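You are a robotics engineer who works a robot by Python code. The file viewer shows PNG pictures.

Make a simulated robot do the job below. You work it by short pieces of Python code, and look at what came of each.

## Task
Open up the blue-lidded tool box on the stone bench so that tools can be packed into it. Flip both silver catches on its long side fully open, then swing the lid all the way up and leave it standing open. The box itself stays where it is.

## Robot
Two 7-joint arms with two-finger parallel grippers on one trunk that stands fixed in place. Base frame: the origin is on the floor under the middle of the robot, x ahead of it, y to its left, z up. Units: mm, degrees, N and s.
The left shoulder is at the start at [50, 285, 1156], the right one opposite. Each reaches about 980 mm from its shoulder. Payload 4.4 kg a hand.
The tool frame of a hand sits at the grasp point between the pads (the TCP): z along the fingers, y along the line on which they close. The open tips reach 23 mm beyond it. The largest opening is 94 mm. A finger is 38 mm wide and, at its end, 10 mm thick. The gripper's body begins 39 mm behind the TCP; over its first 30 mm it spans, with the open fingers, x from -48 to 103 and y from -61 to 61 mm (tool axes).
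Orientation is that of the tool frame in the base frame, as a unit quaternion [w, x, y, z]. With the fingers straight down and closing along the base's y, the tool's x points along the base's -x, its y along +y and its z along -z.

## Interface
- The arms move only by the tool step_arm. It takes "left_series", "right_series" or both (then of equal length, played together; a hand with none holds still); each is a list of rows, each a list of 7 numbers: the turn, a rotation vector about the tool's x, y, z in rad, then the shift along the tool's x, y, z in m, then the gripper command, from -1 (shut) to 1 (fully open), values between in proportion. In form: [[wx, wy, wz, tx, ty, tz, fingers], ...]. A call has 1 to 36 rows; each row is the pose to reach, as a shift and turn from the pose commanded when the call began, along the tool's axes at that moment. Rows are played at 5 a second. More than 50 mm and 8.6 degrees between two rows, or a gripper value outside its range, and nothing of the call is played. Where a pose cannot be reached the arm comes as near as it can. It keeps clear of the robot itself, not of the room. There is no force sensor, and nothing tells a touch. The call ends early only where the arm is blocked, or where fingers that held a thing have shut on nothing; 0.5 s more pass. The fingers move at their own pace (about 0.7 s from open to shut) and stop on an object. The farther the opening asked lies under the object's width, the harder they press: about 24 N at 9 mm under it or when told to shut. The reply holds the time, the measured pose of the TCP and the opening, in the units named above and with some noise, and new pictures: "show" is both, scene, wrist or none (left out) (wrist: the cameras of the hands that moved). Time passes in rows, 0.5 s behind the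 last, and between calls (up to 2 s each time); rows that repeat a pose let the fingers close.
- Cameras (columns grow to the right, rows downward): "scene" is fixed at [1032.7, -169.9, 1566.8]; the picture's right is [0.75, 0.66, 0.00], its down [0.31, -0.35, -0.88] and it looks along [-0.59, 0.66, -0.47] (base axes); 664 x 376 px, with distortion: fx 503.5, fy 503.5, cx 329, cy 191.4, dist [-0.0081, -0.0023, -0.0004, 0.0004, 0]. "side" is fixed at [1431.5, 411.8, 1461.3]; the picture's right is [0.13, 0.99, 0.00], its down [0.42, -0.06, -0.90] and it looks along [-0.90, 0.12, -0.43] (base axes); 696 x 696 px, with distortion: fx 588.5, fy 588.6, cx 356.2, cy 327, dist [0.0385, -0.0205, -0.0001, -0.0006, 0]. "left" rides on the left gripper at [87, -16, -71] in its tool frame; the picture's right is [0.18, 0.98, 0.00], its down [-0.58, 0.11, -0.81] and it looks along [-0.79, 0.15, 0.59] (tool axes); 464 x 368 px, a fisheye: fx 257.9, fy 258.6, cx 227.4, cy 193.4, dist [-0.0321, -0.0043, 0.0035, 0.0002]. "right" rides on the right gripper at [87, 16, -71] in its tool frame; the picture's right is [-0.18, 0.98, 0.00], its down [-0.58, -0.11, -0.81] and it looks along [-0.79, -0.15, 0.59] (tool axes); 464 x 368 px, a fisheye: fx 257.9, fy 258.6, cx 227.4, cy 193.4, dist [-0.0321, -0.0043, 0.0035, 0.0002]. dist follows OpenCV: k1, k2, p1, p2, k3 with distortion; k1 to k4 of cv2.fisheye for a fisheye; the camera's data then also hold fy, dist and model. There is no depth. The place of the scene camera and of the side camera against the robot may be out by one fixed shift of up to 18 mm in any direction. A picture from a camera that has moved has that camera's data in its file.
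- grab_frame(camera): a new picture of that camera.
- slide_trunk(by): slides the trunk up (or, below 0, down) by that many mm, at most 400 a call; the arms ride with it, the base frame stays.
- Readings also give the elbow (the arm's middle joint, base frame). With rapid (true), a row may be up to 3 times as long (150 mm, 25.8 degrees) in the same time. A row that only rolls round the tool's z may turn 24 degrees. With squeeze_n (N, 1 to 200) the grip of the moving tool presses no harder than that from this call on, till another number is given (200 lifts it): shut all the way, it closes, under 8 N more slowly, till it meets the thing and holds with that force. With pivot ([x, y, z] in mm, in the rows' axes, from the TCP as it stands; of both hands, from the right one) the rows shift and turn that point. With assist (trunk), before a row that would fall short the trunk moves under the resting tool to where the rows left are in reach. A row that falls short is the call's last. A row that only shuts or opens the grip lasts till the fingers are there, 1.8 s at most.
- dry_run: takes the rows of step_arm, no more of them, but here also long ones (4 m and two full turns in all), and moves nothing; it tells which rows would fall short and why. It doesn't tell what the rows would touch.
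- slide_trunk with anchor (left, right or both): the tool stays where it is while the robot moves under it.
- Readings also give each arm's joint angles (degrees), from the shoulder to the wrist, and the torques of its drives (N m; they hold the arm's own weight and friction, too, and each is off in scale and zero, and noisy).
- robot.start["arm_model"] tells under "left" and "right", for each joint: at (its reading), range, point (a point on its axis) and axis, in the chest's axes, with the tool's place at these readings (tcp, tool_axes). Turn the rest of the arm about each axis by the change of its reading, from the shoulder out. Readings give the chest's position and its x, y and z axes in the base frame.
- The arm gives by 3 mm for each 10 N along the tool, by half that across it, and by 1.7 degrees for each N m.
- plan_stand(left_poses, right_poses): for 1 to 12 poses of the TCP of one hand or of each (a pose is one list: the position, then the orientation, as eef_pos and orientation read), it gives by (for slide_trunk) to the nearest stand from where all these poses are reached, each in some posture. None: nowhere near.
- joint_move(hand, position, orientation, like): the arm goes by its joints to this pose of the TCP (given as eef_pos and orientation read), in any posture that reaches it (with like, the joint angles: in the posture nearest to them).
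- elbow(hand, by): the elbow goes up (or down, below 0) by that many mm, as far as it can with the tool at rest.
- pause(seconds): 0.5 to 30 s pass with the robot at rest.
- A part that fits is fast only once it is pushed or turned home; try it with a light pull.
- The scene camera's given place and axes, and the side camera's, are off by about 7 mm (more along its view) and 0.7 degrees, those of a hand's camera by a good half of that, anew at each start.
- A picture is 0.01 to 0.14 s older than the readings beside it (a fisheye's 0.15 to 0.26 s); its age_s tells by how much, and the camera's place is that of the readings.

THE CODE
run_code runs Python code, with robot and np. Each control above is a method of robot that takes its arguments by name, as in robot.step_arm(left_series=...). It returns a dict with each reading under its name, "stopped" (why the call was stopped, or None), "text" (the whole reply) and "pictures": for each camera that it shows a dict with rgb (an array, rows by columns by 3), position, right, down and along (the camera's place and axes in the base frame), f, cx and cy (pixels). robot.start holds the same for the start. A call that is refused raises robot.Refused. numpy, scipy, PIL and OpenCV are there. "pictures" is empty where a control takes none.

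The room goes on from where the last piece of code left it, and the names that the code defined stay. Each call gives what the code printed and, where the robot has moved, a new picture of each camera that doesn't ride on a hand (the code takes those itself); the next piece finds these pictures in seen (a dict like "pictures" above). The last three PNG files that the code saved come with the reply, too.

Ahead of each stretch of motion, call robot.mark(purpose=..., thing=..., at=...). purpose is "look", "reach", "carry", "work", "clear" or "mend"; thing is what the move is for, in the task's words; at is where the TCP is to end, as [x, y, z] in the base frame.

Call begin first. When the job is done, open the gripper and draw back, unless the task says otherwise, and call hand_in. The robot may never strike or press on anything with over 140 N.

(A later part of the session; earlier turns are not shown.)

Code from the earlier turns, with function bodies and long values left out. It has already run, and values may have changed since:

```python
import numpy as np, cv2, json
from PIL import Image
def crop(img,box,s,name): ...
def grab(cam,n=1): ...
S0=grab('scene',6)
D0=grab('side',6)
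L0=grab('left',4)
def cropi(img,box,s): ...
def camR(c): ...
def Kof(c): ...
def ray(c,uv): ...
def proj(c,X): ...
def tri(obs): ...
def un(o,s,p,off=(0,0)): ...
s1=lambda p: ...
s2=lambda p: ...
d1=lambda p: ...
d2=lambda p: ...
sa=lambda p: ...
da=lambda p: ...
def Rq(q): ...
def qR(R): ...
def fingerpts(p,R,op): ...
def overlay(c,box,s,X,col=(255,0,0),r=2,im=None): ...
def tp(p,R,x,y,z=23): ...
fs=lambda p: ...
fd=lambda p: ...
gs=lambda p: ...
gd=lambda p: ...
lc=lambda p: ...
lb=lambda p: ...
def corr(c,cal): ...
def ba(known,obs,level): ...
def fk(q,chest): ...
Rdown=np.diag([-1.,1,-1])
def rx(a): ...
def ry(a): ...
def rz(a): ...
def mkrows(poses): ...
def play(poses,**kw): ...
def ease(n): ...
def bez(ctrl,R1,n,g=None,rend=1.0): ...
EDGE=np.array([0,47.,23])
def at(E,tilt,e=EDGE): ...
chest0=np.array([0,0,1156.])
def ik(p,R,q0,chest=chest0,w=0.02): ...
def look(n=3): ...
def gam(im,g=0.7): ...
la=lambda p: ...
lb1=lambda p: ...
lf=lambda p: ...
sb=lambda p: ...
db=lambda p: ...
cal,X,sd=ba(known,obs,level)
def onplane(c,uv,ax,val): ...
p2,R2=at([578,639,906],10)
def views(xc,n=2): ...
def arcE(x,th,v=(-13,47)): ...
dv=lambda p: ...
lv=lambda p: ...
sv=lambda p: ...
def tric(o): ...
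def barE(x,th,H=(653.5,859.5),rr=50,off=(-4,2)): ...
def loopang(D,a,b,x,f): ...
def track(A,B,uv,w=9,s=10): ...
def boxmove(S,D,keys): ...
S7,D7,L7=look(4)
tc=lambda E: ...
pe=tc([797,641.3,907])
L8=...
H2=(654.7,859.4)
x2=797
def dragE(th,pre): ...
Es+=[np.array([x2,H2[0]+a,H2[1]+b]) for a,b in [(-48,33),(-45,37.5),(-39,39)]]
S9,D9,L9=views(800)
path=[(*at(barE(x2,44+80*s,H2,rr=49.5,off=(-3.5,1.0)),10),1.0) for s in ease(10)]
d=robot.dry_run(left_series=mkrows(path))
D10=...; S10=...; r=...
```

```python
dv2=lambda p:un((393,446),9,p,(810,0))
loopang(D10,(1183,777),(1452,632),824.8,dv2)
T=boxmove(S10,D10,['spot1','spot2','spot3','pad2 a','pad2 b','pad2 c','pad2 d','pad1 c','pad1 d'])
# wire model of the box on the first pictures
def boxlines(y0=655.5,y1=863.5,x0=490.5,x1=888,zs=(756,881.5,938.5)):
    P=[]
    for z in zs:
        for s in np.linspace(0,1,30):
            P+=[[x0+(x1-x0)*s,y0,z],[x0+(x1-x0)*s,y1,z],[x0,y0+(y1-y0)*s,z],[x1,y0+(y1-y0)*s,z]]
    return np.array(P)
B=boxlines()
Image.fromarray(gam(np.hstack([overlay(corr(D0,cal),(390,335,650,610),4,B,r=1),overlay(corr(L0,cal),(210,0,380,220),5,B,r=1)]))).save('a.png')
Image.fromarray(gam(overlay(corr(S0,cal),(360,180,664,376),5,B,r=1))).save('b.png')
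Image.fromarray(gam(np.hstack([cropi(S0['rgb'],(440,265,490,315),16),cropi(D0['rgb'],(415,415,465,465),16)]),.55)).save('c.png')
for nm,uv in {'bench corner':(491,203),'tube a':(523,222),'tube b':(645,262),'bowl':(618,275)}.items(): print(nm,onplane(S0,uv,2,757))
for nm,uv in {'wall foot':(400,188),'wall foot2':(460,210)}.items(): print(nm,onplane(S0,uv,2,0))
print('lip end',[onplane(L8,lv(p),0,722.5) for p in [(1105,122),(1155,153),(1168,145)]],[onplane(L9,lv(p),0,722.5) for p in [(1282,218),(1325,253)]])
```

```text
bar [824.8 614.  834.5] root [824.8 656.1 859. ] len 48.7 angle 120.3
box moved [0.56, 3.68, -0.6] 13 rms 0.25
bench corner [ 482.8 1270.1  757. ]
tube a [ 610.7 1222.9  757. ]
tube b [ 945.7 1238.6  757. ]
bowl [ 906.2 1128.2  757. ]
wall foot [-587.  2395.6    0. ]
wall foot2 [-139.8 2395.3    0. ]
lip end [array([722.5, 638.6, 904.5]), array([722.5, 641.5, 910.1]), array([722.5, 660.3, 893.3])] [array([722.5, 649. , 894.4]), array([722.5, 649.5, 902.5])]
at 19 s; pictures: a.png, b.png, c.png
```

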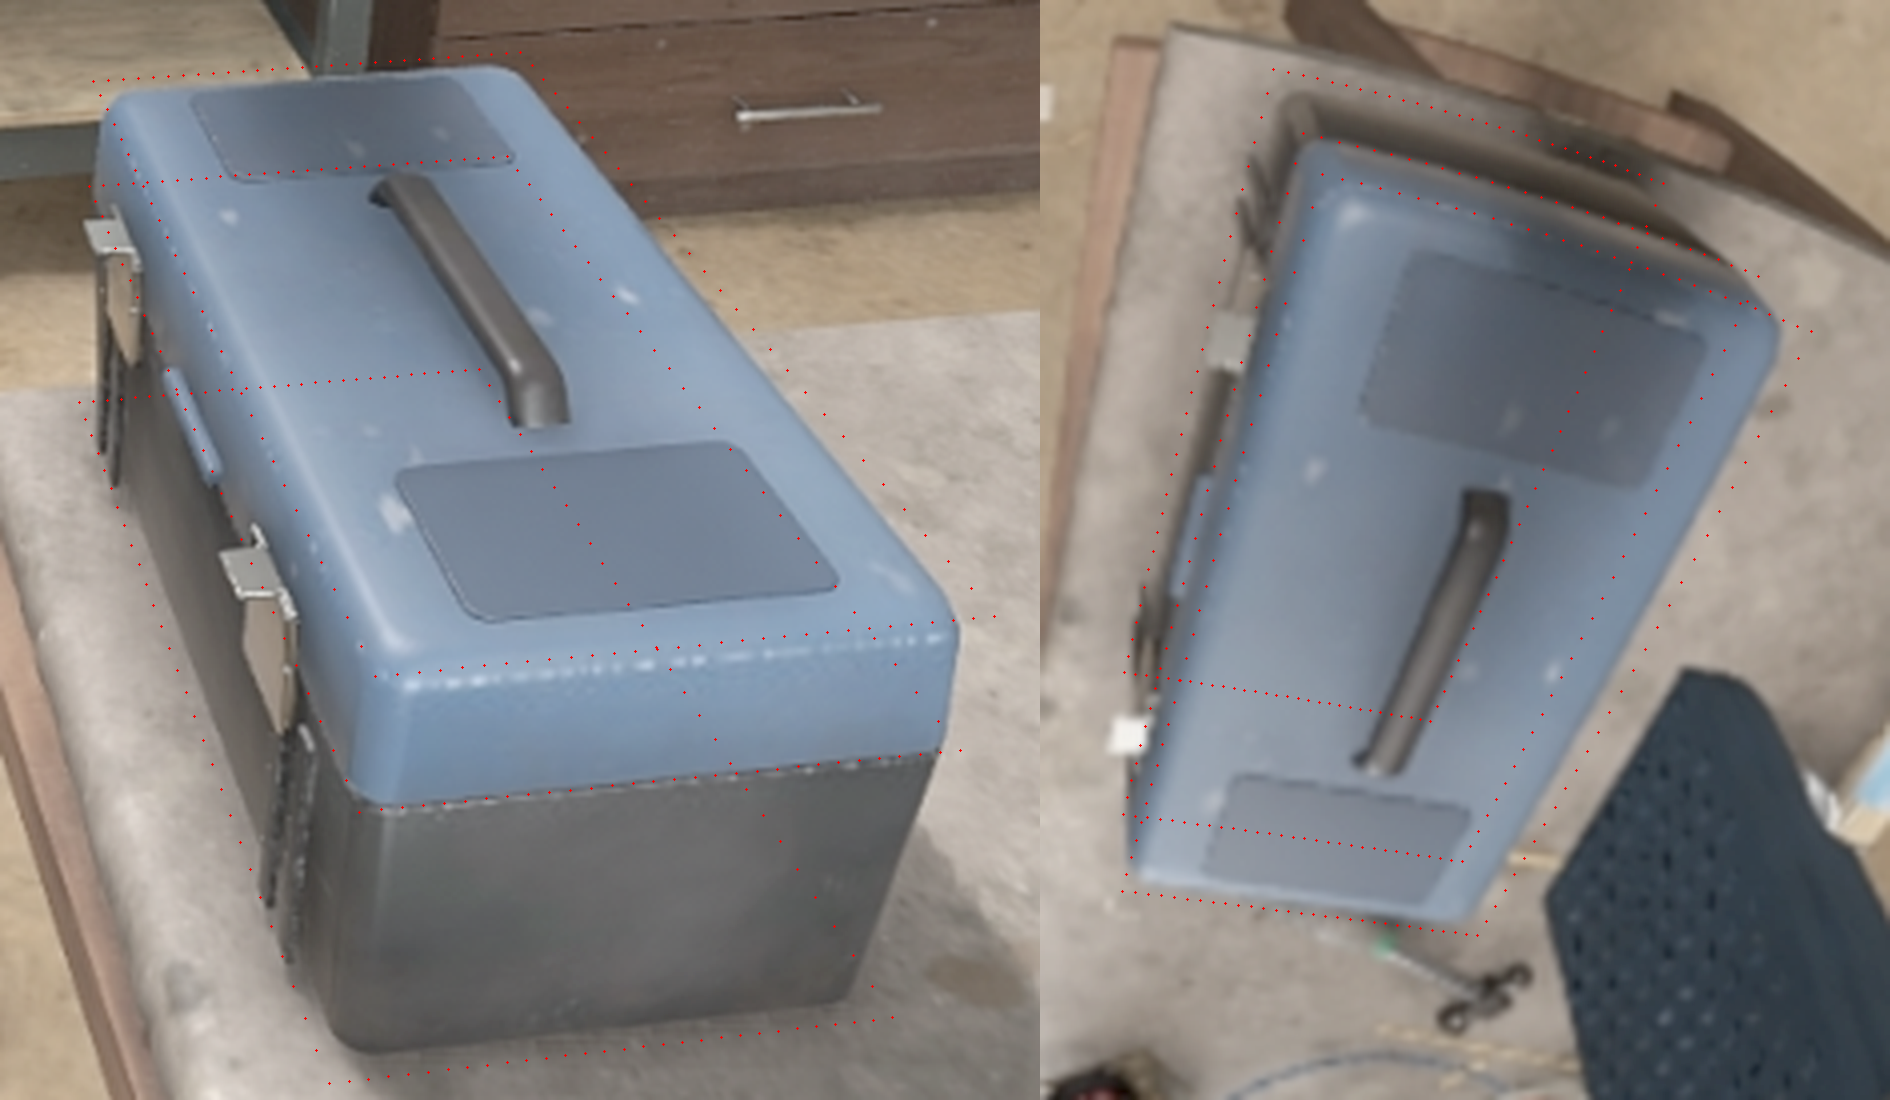

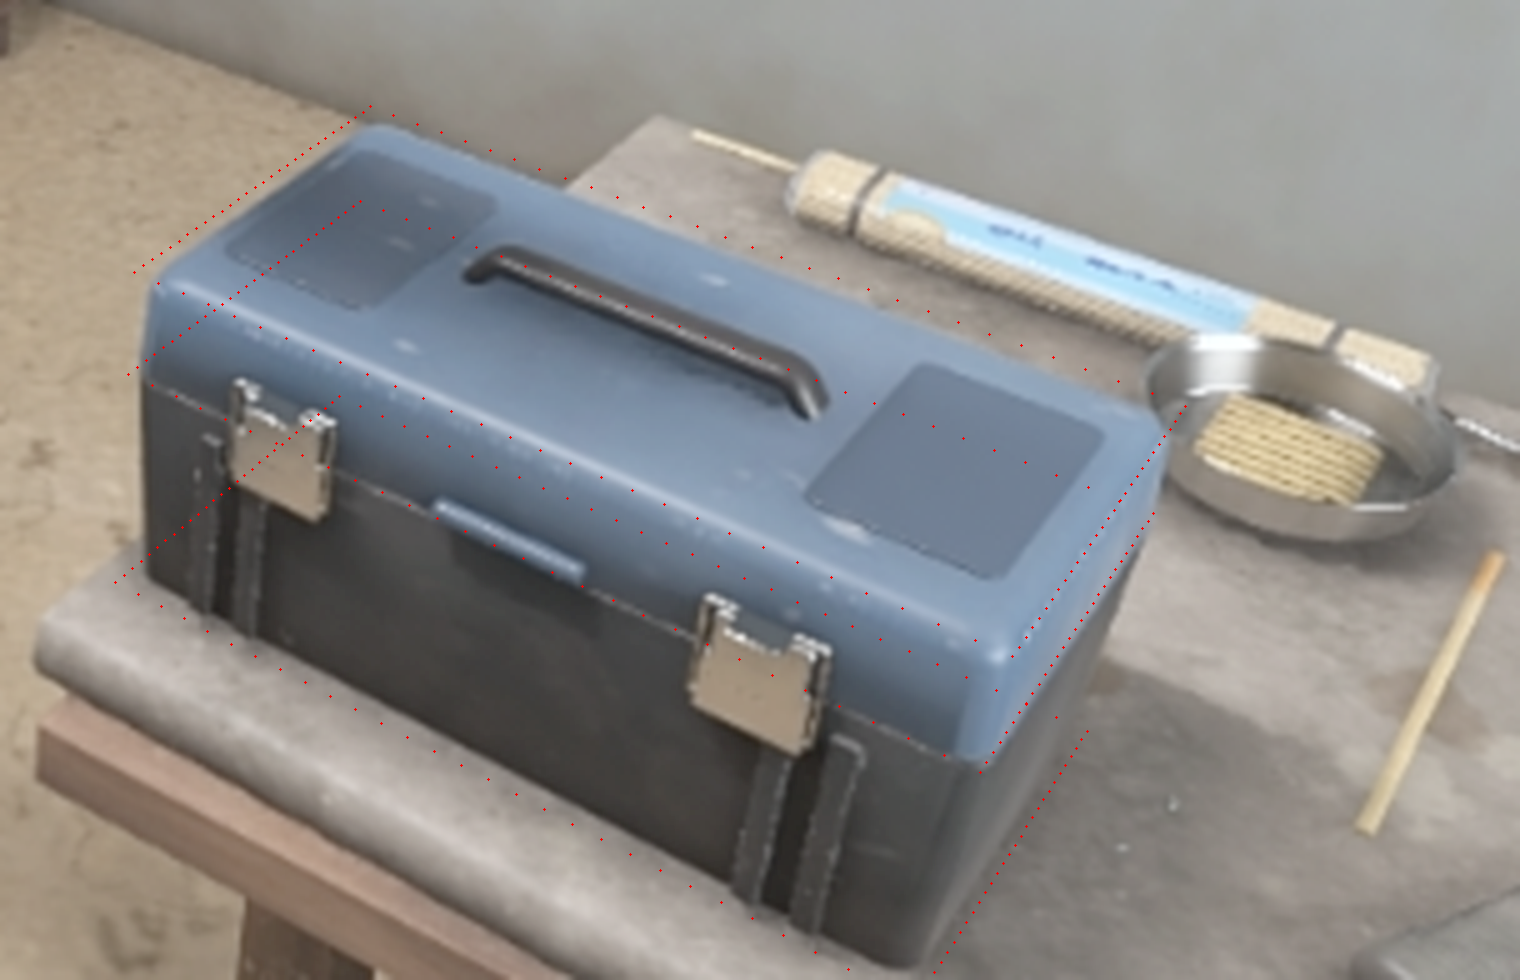

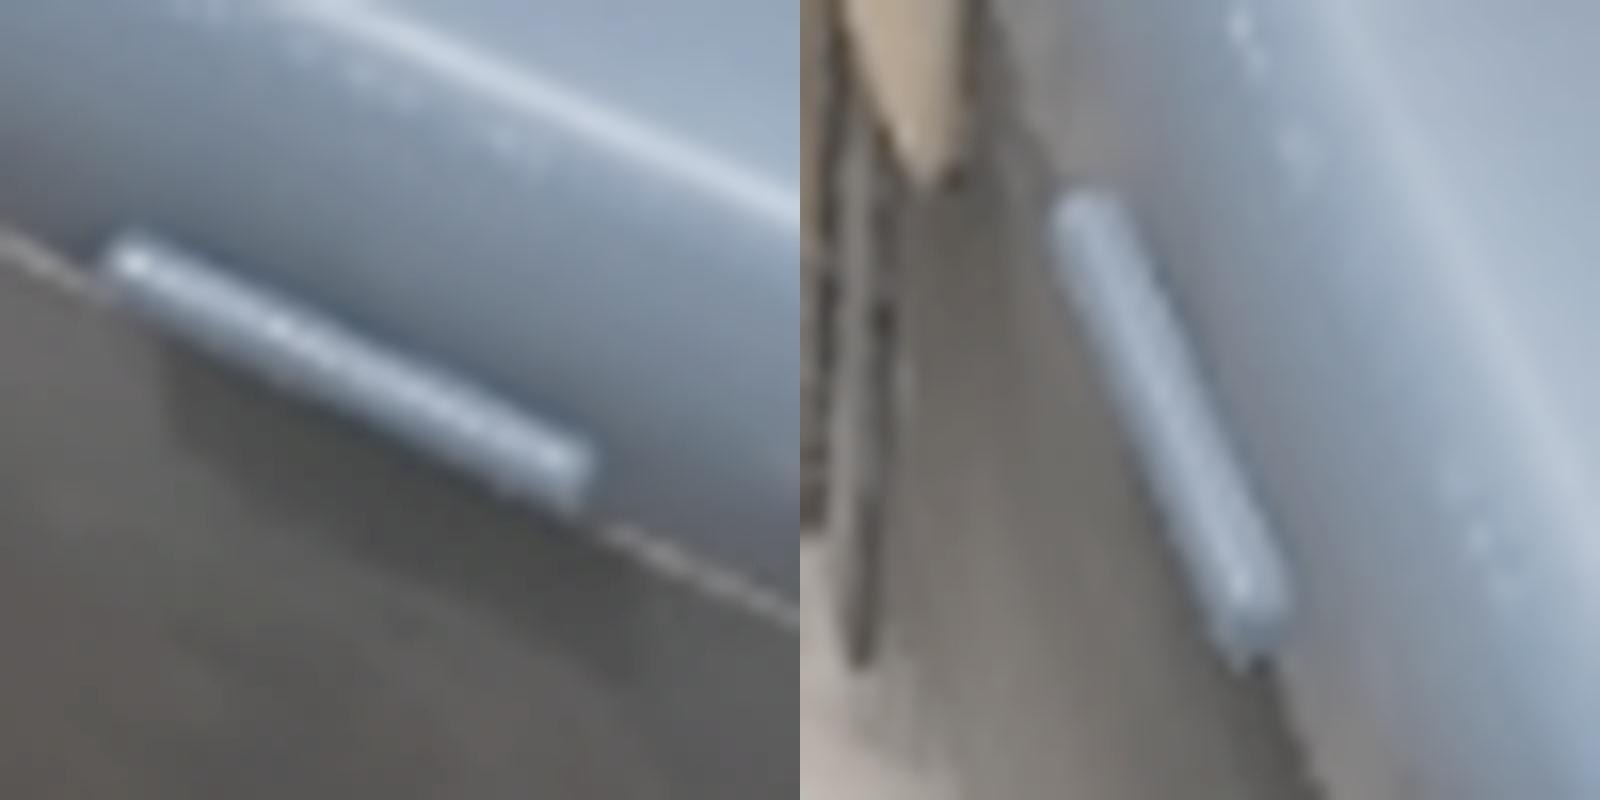

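```python
W0=19.; G=lambda w:2*w/94-1
LH=np.array([868.,881.5]); WALL=659.7; YAW=15
def Rl(tilt,yaw=YAW): return rx(tilt)@ry(-yaw)@Rdown
def lidpt(phi,a,b,x=665):
    v=rx(-phi)@np.array([0,WALL+a-LH[0],881.5+b-LH[1]]); P=np.array([x,LH[0],LH[1]])+v
    P[0]+=0.0105*(P[1]-WALL); return P
def atK(K,tilt,w=W0,yaw=YAW):
    R=Rl(tilt,yaw); return np.array(K,float)-R@np.array([19,-w/2,23]),R,G(w)
pp,Rp,_=atK([665,645,880.5],92)
path=bez([[797,545,900],[700,550,900],pp],Rp,17,g=G(W0))
path[0]=(path[0][0],path[0][1],1.0);path[1]=(path[1][0],path[1][1],1.0)
for i in range(2,10): path[i]=(path[i][0],path[i][1],1+(G(W0)-1)*(i-2)/8)
print(pp)
print(robot.dry_run(left_series=mkrows(path))['text'])
test=path+[atK(lidpt(ph,a,b),t) for ph,a,b,t in [(0,-1.5,-1,92),(15,-2,3,98),(30,-3,3,107),(45,-3,2,115),(45,10,18,115),(60,10,18,100),(75,10,18,85),(90,10,18,70),(105,10,18,55),(112,10,18,48),(120,10,18,40)]]
print(len(test),robot.dry_run(left_series=mkrows(test))['text'])
test2=test[:22]+[atK(lidpt(ph,a,b),t) for ph,a,b,t in [(60,6,19,110),(75,4,20,102),(90,4,20,87),(105,4,20,72),(112,4,20,65),(120,4,20,57)]]
print(len(test2),robot.dry_run(left_series=mkrows(test2))['text'])
q=np.array(r['left_joint angles'])
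for p,R,g in test2:
    q,e=ik(p,R,q); print(p,q,round(e,1),fk(q,chest0)[3][3],'cam',p+R@[87,-16,-71])
```

```text
[677.4 617.6 889. ]
every row is in reach
28 left hand would fall short: row 28 (row 28: the arm is stretched; short by 11.0 mm and 3.0 degrees; no clear posture reaches the last pose from here; with assist the robot looks for a place from which the rows are in reach)
28 every row is in reach
[797.  559.5 848.5] [ 71.7  31.9 -63.9  31.9  57.6 -84.6  -1.8] 0.0 [ 400.   492.  1049.2] cam [709.8 530.8 915.2]
[796.7 558.4 852.4] [ 71.6  32.6 -64.8  34.   56.3 -84.8  -0.5] 0.0 [ 397.7  496.  1049.4] cam [709.1 527.8 917.6]
[795.4 556.9 858.2] [ 71.6  33.6 -66.2  37.4  54.1 -85.3   1.7] 0.0 [ 393.9  502.4 1049.9] cam [707.1 523.3 920.9]
[792.4 555.2 865.3] [ 71.5  35.  -68.1  41.9  51.1 -86.2   4.4] 0.0 [ 388.6  511.  1050.8] cam [703.  517.9 924.3]
[786.9 553.7 872.8] [ 71.5  36.7 -70.4  47.   47.3 -87.3   7.5] 0.0 [ 381.9  521.2 1051.9] cam [696.1 512.3 926.8]
[778.3 553.  879.8] [ 71.4  38.7 -72.9  52.6  42.8 -88.9  10.7] 0.0 [ 374.   532.6 1053.4] cam [686.1 507.5 927.7]
[766.8 553.6 885.8] [ 71.4  40.7 -75.7  58.2  37.8 -90.7  13.7] 0.0 [ 365.   544.5 1055. ] cam [673.  504.4 926.5]
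[753.1 555.9 890.4] [ 71.3  42.9 -78.7  63.6  32.3 -92.8  16.4] 0.0 [ 355.4  556.4 1056.6] cam [657.7 503.9 923. ]
[738.1 560.2 893.3] [ 71.1  44.9 -81.8  68.3  26.6 -94.9  18.7] 0.0 [ 345.6  567.6 1058. ] cam [641.2 506.5 917.3]
[723.3 566.7 894.6] [ 71.   46.8 -85.   72.   20.7 -96.9  20.5] 0.0 [ 336.1  577.6 1059.2] cam [624.9 512.3 910.1]
[709.7 574.9 894.7] [ 70.8  48.4 -88.   74.8  15.1 -98.5  21.9] 0.0 [ 327.4  586.1 1060.2] cam [610.1 521.1 902.1]
[698.3 584.4 894. ] [ 70.6  49.8 -90.8  76.4   9.8 -99.8  23. ] 0.0 [ 320.1  592.9 1060.7] cam [597.8 531.9 893.9]
[689.7 594.2 892.7] [  70.4   50.8  -93.3   77.2    5.2 -100.6   23.8] 0.0 [ 314.3  597.9 1060.9] cam [588.4 543.6 886.4]
[683.7 603.4 891.3] [  70.3   51.5  -95.3   77.2    1.4 -101.    24.5] 0.0 [ 310.2  601.3 1060.8] cam [581.8 554.7 880.1]
[679.9 610.9 890.1] [  70.2   51.9  -96.8   76.9   -1.4 -101.3   25. ] 0.0 [ 307.6  603.3 1060.5] cam [577.8 563.9 875.4]
[678.  615.8 889.3] [  70.1   52.1  -97.7   76.5   -3.  -101.3   25.4] 0.0 [ 306.2  604.3 1060.2] cam [575.6 570.  872.4]
[677.4 617.6 889. ] [  70.    52.2  -98.    76.4   -3.6 -101.3   25.5] 0.0 [ 305.8  604.6 1060.1] cam [575.  572.1 871.4]
[677.4 630.8 889. ] [ 70.   52.8 -98.   75.5  -3.7 -99.8  25.6] 0.0 [ 302.3  607.8 1061.4] cam [575.  585.3 871.4]
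[677.5 637.5 944.5] [  74.4   55.2  -99.6   78.5   -7.9 -102.    20.5] 0.0 [ 295.3  618.9 1084.2] cam [575.1 594.1 922.2]
[677.7 657.8 990.9] [  78.3   57.3 -102.4   78.3  -14.8 -102.1   16.2] 0.0 [ 287.4  627.9 1102.4] cam [575.3 618.4 962.1]
[ 678.   691.4 1029.5] [  81.4   59.5 -104.8   75.9  -21.2  -99.3   13.8] 0.0 [ 276.6  637.  1116.7] cam [575.6 656.4 995.5]
[ 678.2  711.9 1031.6] [  81.5   60.2 -104.9   73.9  -21.2  -96.8   14.7] 0.0 [ 272.4  639.8 1117.7] cam [575.8 676.9 997.6]
[ 678.7  754.6 1065.8] [  84.5   63.  -102.7   72.5  -17.4  -89.8   13.3] 0.0 [ 256.8  650.3 1131.6] cam [ 576.3  716.7 1035.1]
[ 679.2  805.9 1087.7] [ 86.6  64.8 -99.8  68.5 -10.6 -81.2  11.7] 0.0 [ 246.   656.7 1140.9] cam [ 576.8  764.2 1062.4]
[ 679.8  861.4 1096.7] [ 88.3  65.4 -95.3  61.7   3.5 -71.    6.5] 0.0 [ 242.4  658.8 1148.3] cam [ 577.4  814.6 1083.1]
[ 680.3  917.3 1091.1] [ 88.6  63.5 -90.5  49.4  19.6 -61.1  -3.1] 0.0 [ 255.4  651.9 1150.9] cam [ 577.9  868.6 1090.1]
[ 680.6  942.5 1083.5] [ 88.4  61.1 -87.8  40.8  28.1 -56.8 -10. ] 0.0 [ 270.4  643.  1150.6] cam [ 578.2  894.  1088.5]
[ 680.8  969.9 1071.2] [ 88.   55.7 -83.1  25.8  38.2 -51.8 -21.7] 0.0 [ 302.7  621.  1149.4] cam [ 578.4  922.5 1082.8]
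at 19 s; pictures: scene, side
```

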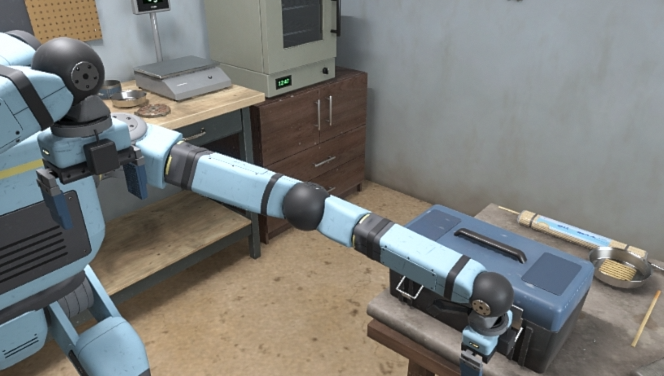

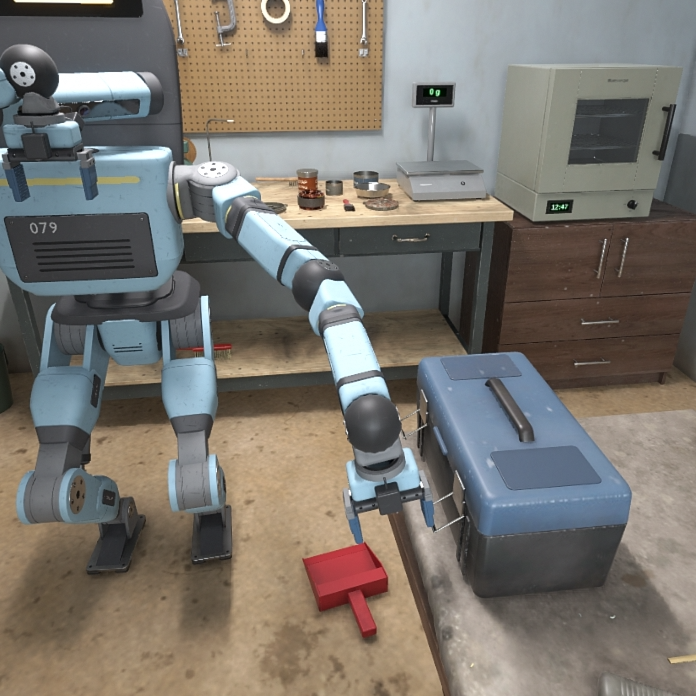

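```python
robot.mark(purpose='reach',thing='lid of the tool box',at=[float(v) for v in pp])
r=play(path)
def views2(P,n=3,h=45,extra=None):
    S,D,L=look(n); s=810/(2*h)
    u=proj(corr(S,cal),P)[0].astype(int); v=proj(corr(D,cal),P)[0].astype(int)
    y0=min(u[1]-h,376-2*h)
    bs=(u[0]-h,y0,u[0]+h,y0+2*h); bd=(v[0]-h,v[1]-h,v[0]+h,v[1]+h)
    a,b=cropi(S['rgb'],bs,s).copy(),cropi(D['rgb'],bd,s).copy()
    if extra is not None: a=overlay(corr(S,cal),bs,s,extra,im=a); b=overlay(corr(D,cal),bd,s,extra,im=b)
    Image.fromarray(gam(np.hstack([a,b]))).save('a.png')
    Image.fromarray(gam(cropi(L['rgb'],(60,0,400,260),4))).save('b.png')
    print('origins',[int(k) for k in bs[:2]],[int(k) for k in bd[:2]],s)
    return S,D,L
S11,D11,L11=views2([685,650,890])
```

```text
stopped None t 22.7
cmd [677.4 617.6 889. ] meas-cmd [-1.3  0.7 -0.6] rot err [-0.1 -0.2 -0. ] open 19.0
q [70.7, 52.2, -99.0, 76.5, -3.1, -101.4, 26.1] tau [26.34, 3.22, 9.45, -0.08, -0.81, -0.47, -0.05] chest [0.8, 0.3, 1155.4] elbow [307.5, 602.6, 1061.1]
origins [413, 242] [390, 393] 9.0
at 23 s; pictures: scene, side, a.png, b.png
```

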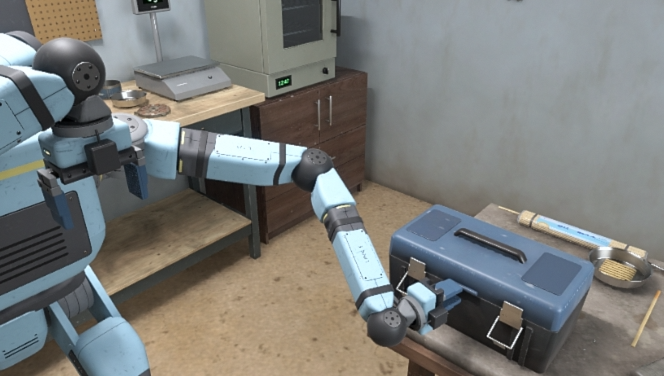

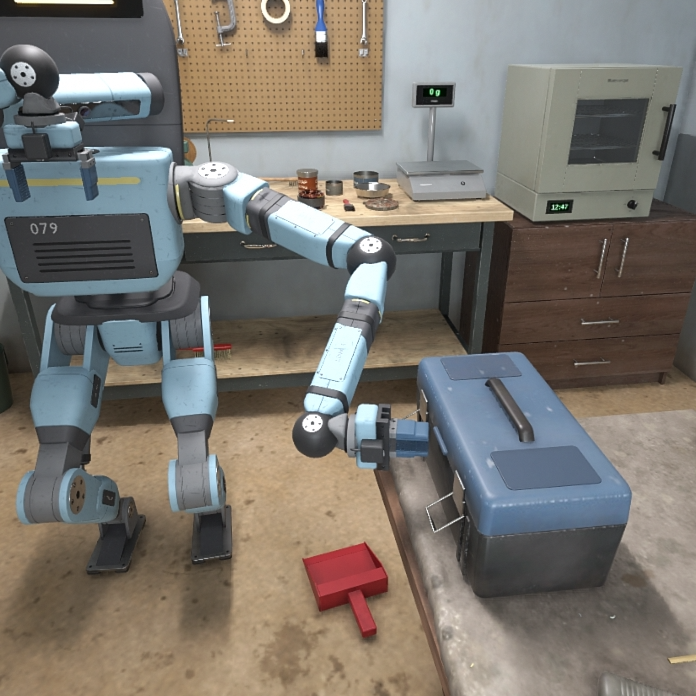

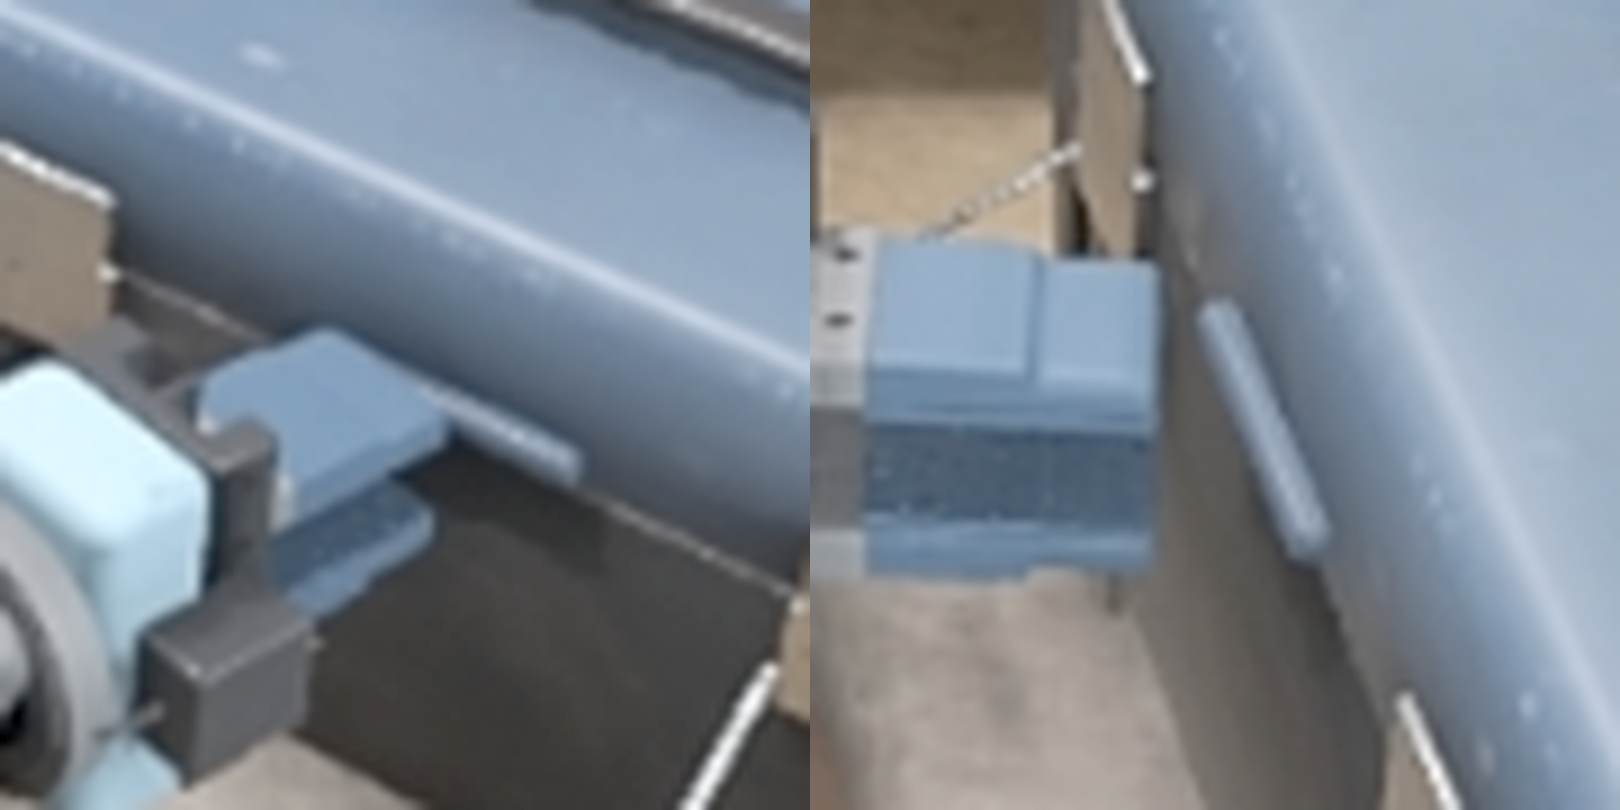

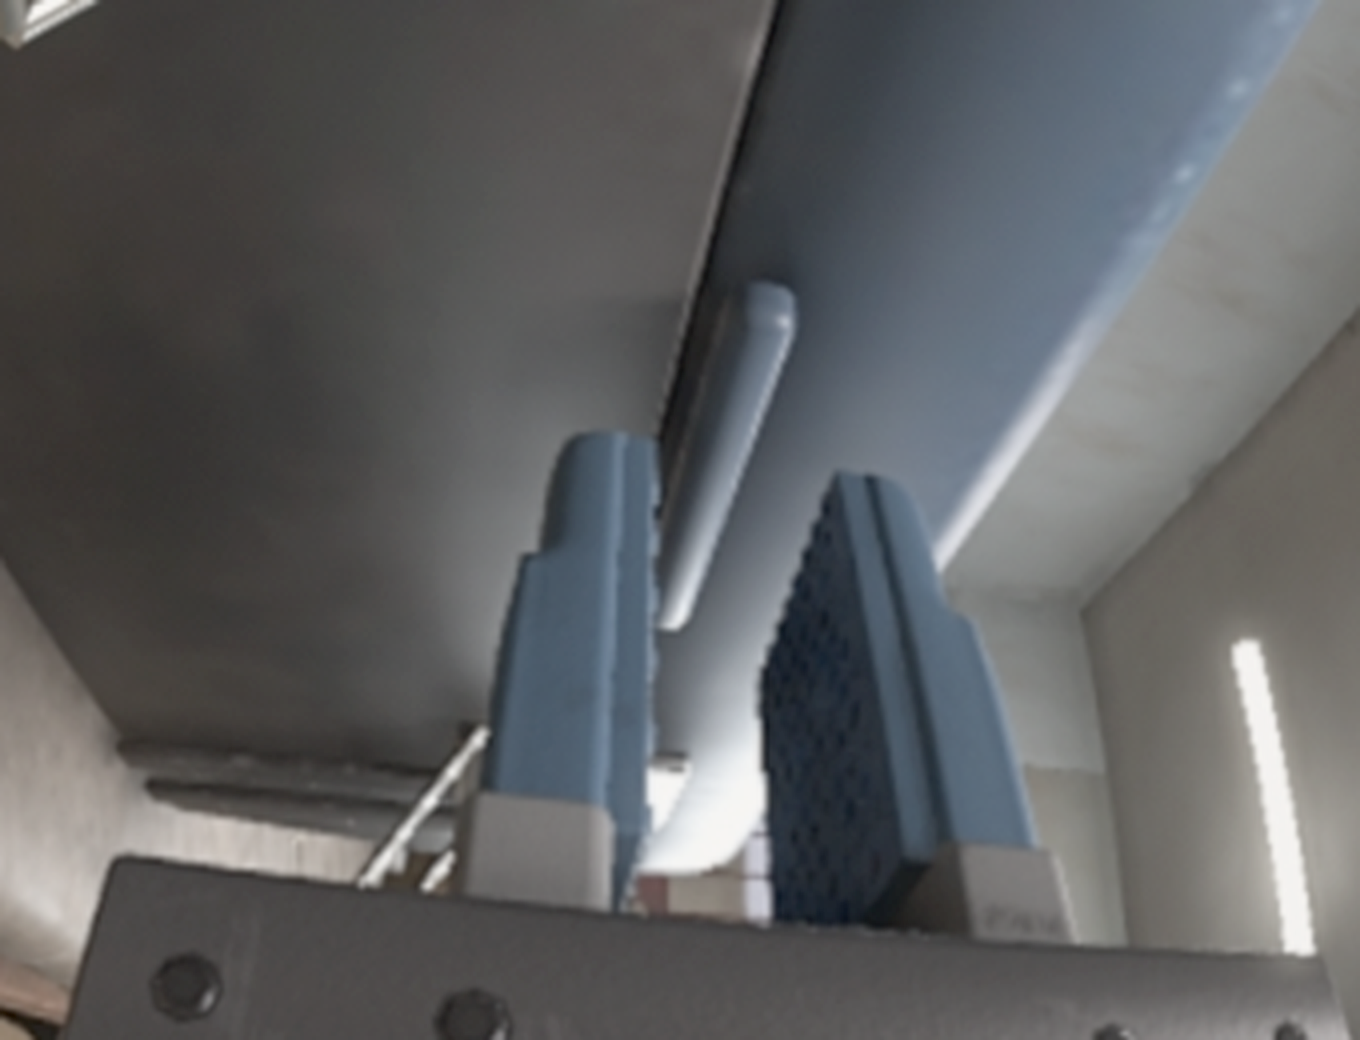

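```python
l2=lambda p:un((60,0),4,p); d3=lambda p:un((390,393),9,p,(810,0)); s3=lambda p:un((413,242),9,p)
pm,Rm=np.array(r['left_eef_pos']),Rq(r['left_orientation']); print('K meas',pm+Rm@[19,-9.5,23],'far low',pm+Rm@[-19,-9.5,23],'far up',pm+Rm@[-19,9.5,23])
print('K cam',onplane(L11,l2((657,435)),1,645.5),'upper',onplane(L11,l2((836,472)),1,645))
print('seam',onplane(L11,l2((695,290)),1,659.7),onplane(L11,l2((775,5)),1,660))
print('lip bottom wall',onplane(L11,l2((728,292)),1,659.7),'top wall',onplane(L11,l2((790,288)),1,659.7),'top out',onplane(L11,l2((795,325)),1,654))
print('fixed cams far low',tric([(S11,s3((432,508))),(D11,d3((1150,525)))]),'far up',tric([(S11,s3((447,440))),(D11,d3((1156,425)))]))
print('lip far',tric([(S11,s3((582,453))),(D11,d3((1328,522)))]),tric([(S11,s3((568,483))),(D11,d3((1292,556)))]))
print('seam side',onplane(D11,d3((1345,625)),2,881.3),onplane(D11,d3((1192,268)),2,881.3),'scene',onplane(S11,s3((705,552)),2,881.3),onplane(S11,s3((212,318)),2,881.3))
```

```text
K meas [663.7 645.7 879.8] far low [700.4 635.9 879.6] far up [700.4 635.3 898.6]
K cam [664.9 645.5 881.8] upper [666.3 645.  902.9]
seam [655.  659.7 884.1] [617.4 660.  883.9]
lip bottom wall [654.6 659.7 887.8] top wall [652.4 659.7 894.3] top out [652.9 654.  894.7]
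fixed cams far low (array([699.8, 633.5, 879.1]), [array([-0.,  0.]), array([ 0., -0.])]) far up (array([700.9, 633. , 900.8]), [array([-0.1, -0.3]), array([-0.1,  0.4])])
lip far (array([722.9, 658. , 893.8]), [array([-0.1, -0.4]), array([-0.2,  0.5])]) (array([723.3, 652.1, 888.2]), [array([-0. , -0.1]), array([-0. ,  0.2])])
seam side [733.8 659.1 881.3] [627.7 659.7 881.3] scene [755.3 658.2 881.3] [625.5 659.6 881.3]
at 23 s; pictures: none, as the robot has not moved
```

```python
path=[atK([666,y,z],92) for y,z in [(650,880.7),(656,881),(658.5,882.5)]]
path+=[atK(lidpt(ph,-1.2,4,666),92+0.2*ph) for ph in (0.5,2.5,6,9.5,12)]
robot.mark(purpose='work',thing='lid of the tool box',at=[float(v) for v in path[-1][0]])
r=play(path)
S12,D12,L12=views2(lidpt(12,0,4,685))
```

```text
stopped None t 24.7
cmd [678.4 636.1 936.4] meas-cmd [0.3 0.5 0.3] rot err [-0.2  0.  -0. ] open 19.6
q [74.8, 55.1, -99.8, 78.7, -4.3, -100.9, 22.1] tau [27.86, 3.25, 10.36, -0.15, -1.32, -0.79, -0.14] chest [0.6, -0.2, 1156.1] elbow [296.8, 618.9, 1084.8]
origins [419, 224] [401, 372] 9.0
at 25 s; pictures: scene, side, a.png, b.png
```

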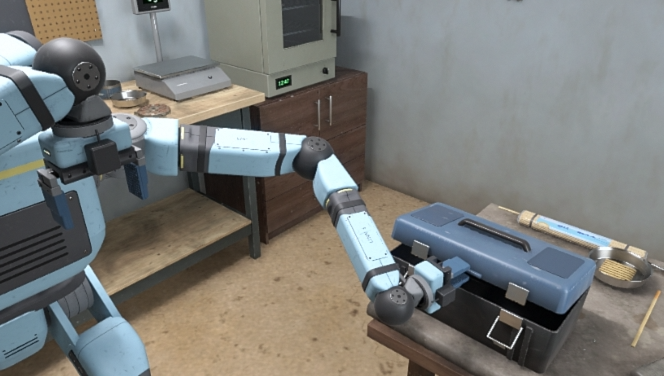

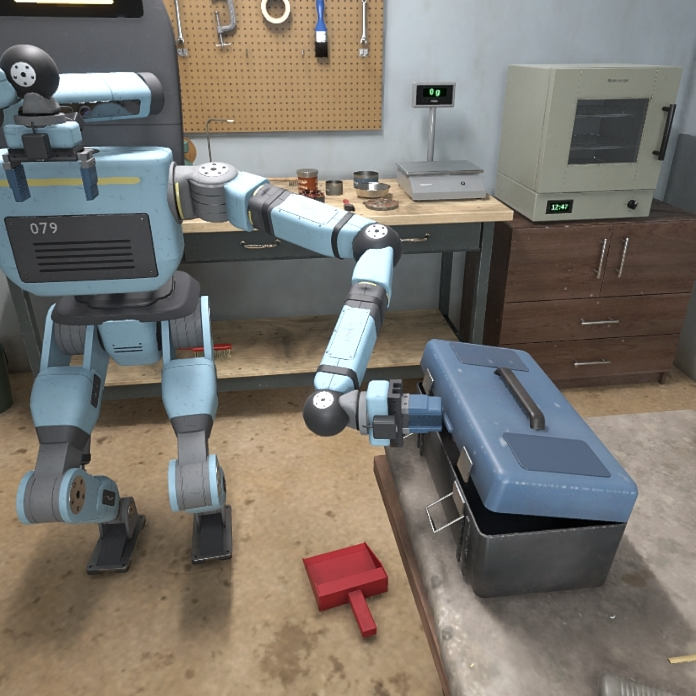

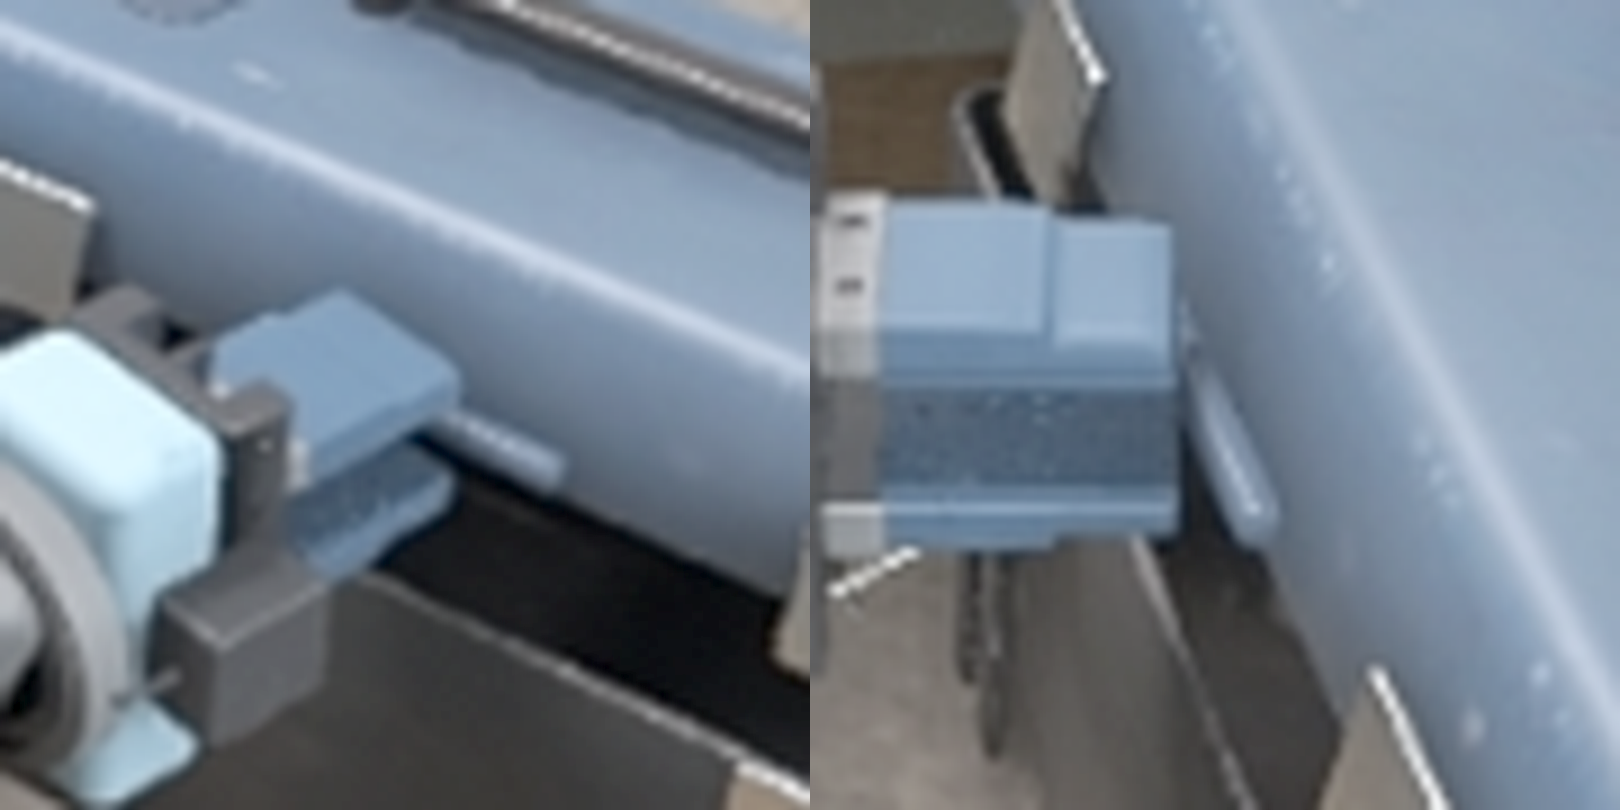

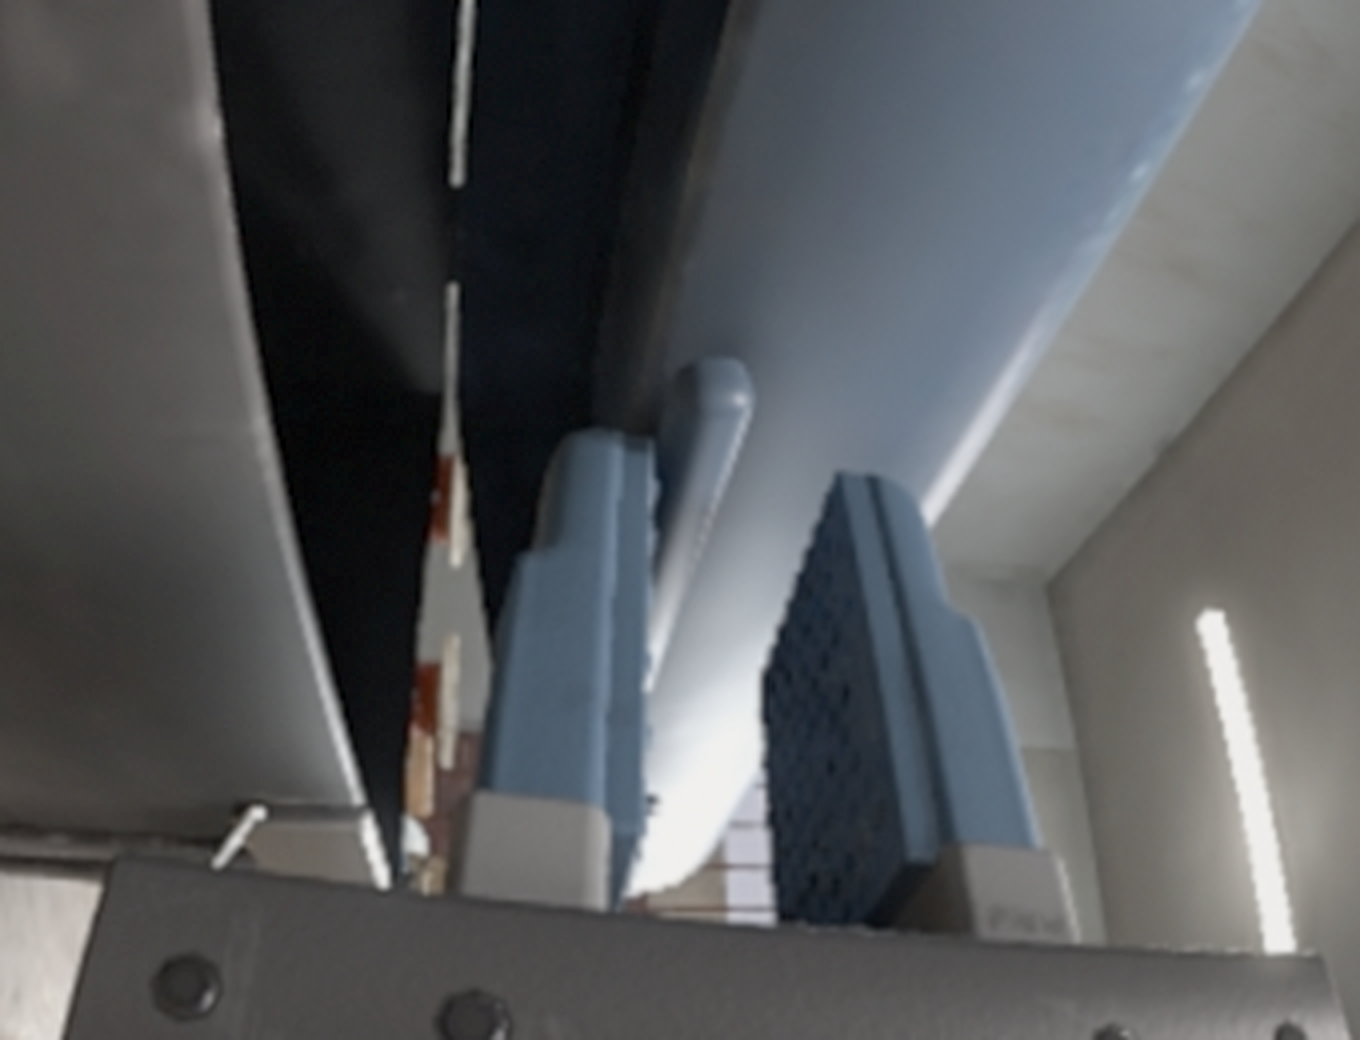

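```python
path=[]
for s in ease(10):
    ph=12+33*s; t=94.4+(115-94.4)*s; dl=np.radians(ph+t-90)
    path.append(atK(lidpt(ph,-4.1*np.sin(dl),4.1*np.cos(dl),666),t))
robot.mark(purpose='work',thing='lid of the tool box',at=[float(v) for v in path[-1][0]])
r=play(path)
S13,D13,L13=views2(lidpt(45,0,4,685),4)
```

```text
stopped None t 27.0
cmd [ 679.   690.4 1029.6] meas-cmd [-0.8  0.2  0.7] rot err [-0.2 -0.1 -0. ] open 18.9
q [82.4, 59.3, -106.2, 76.0, -20.4, -99.6, 14.3] tau [25.07, 0.55, 10.64, -1.55, -0.68, -0.46, -0.01] chest [0.4, -0.4, 1155.8] elbow [275.2, 635.9, 1116.9]
origins [439, 171] [442, 313] 9.0
at 27 s; pictures: scene, side, a.png, b.png
```

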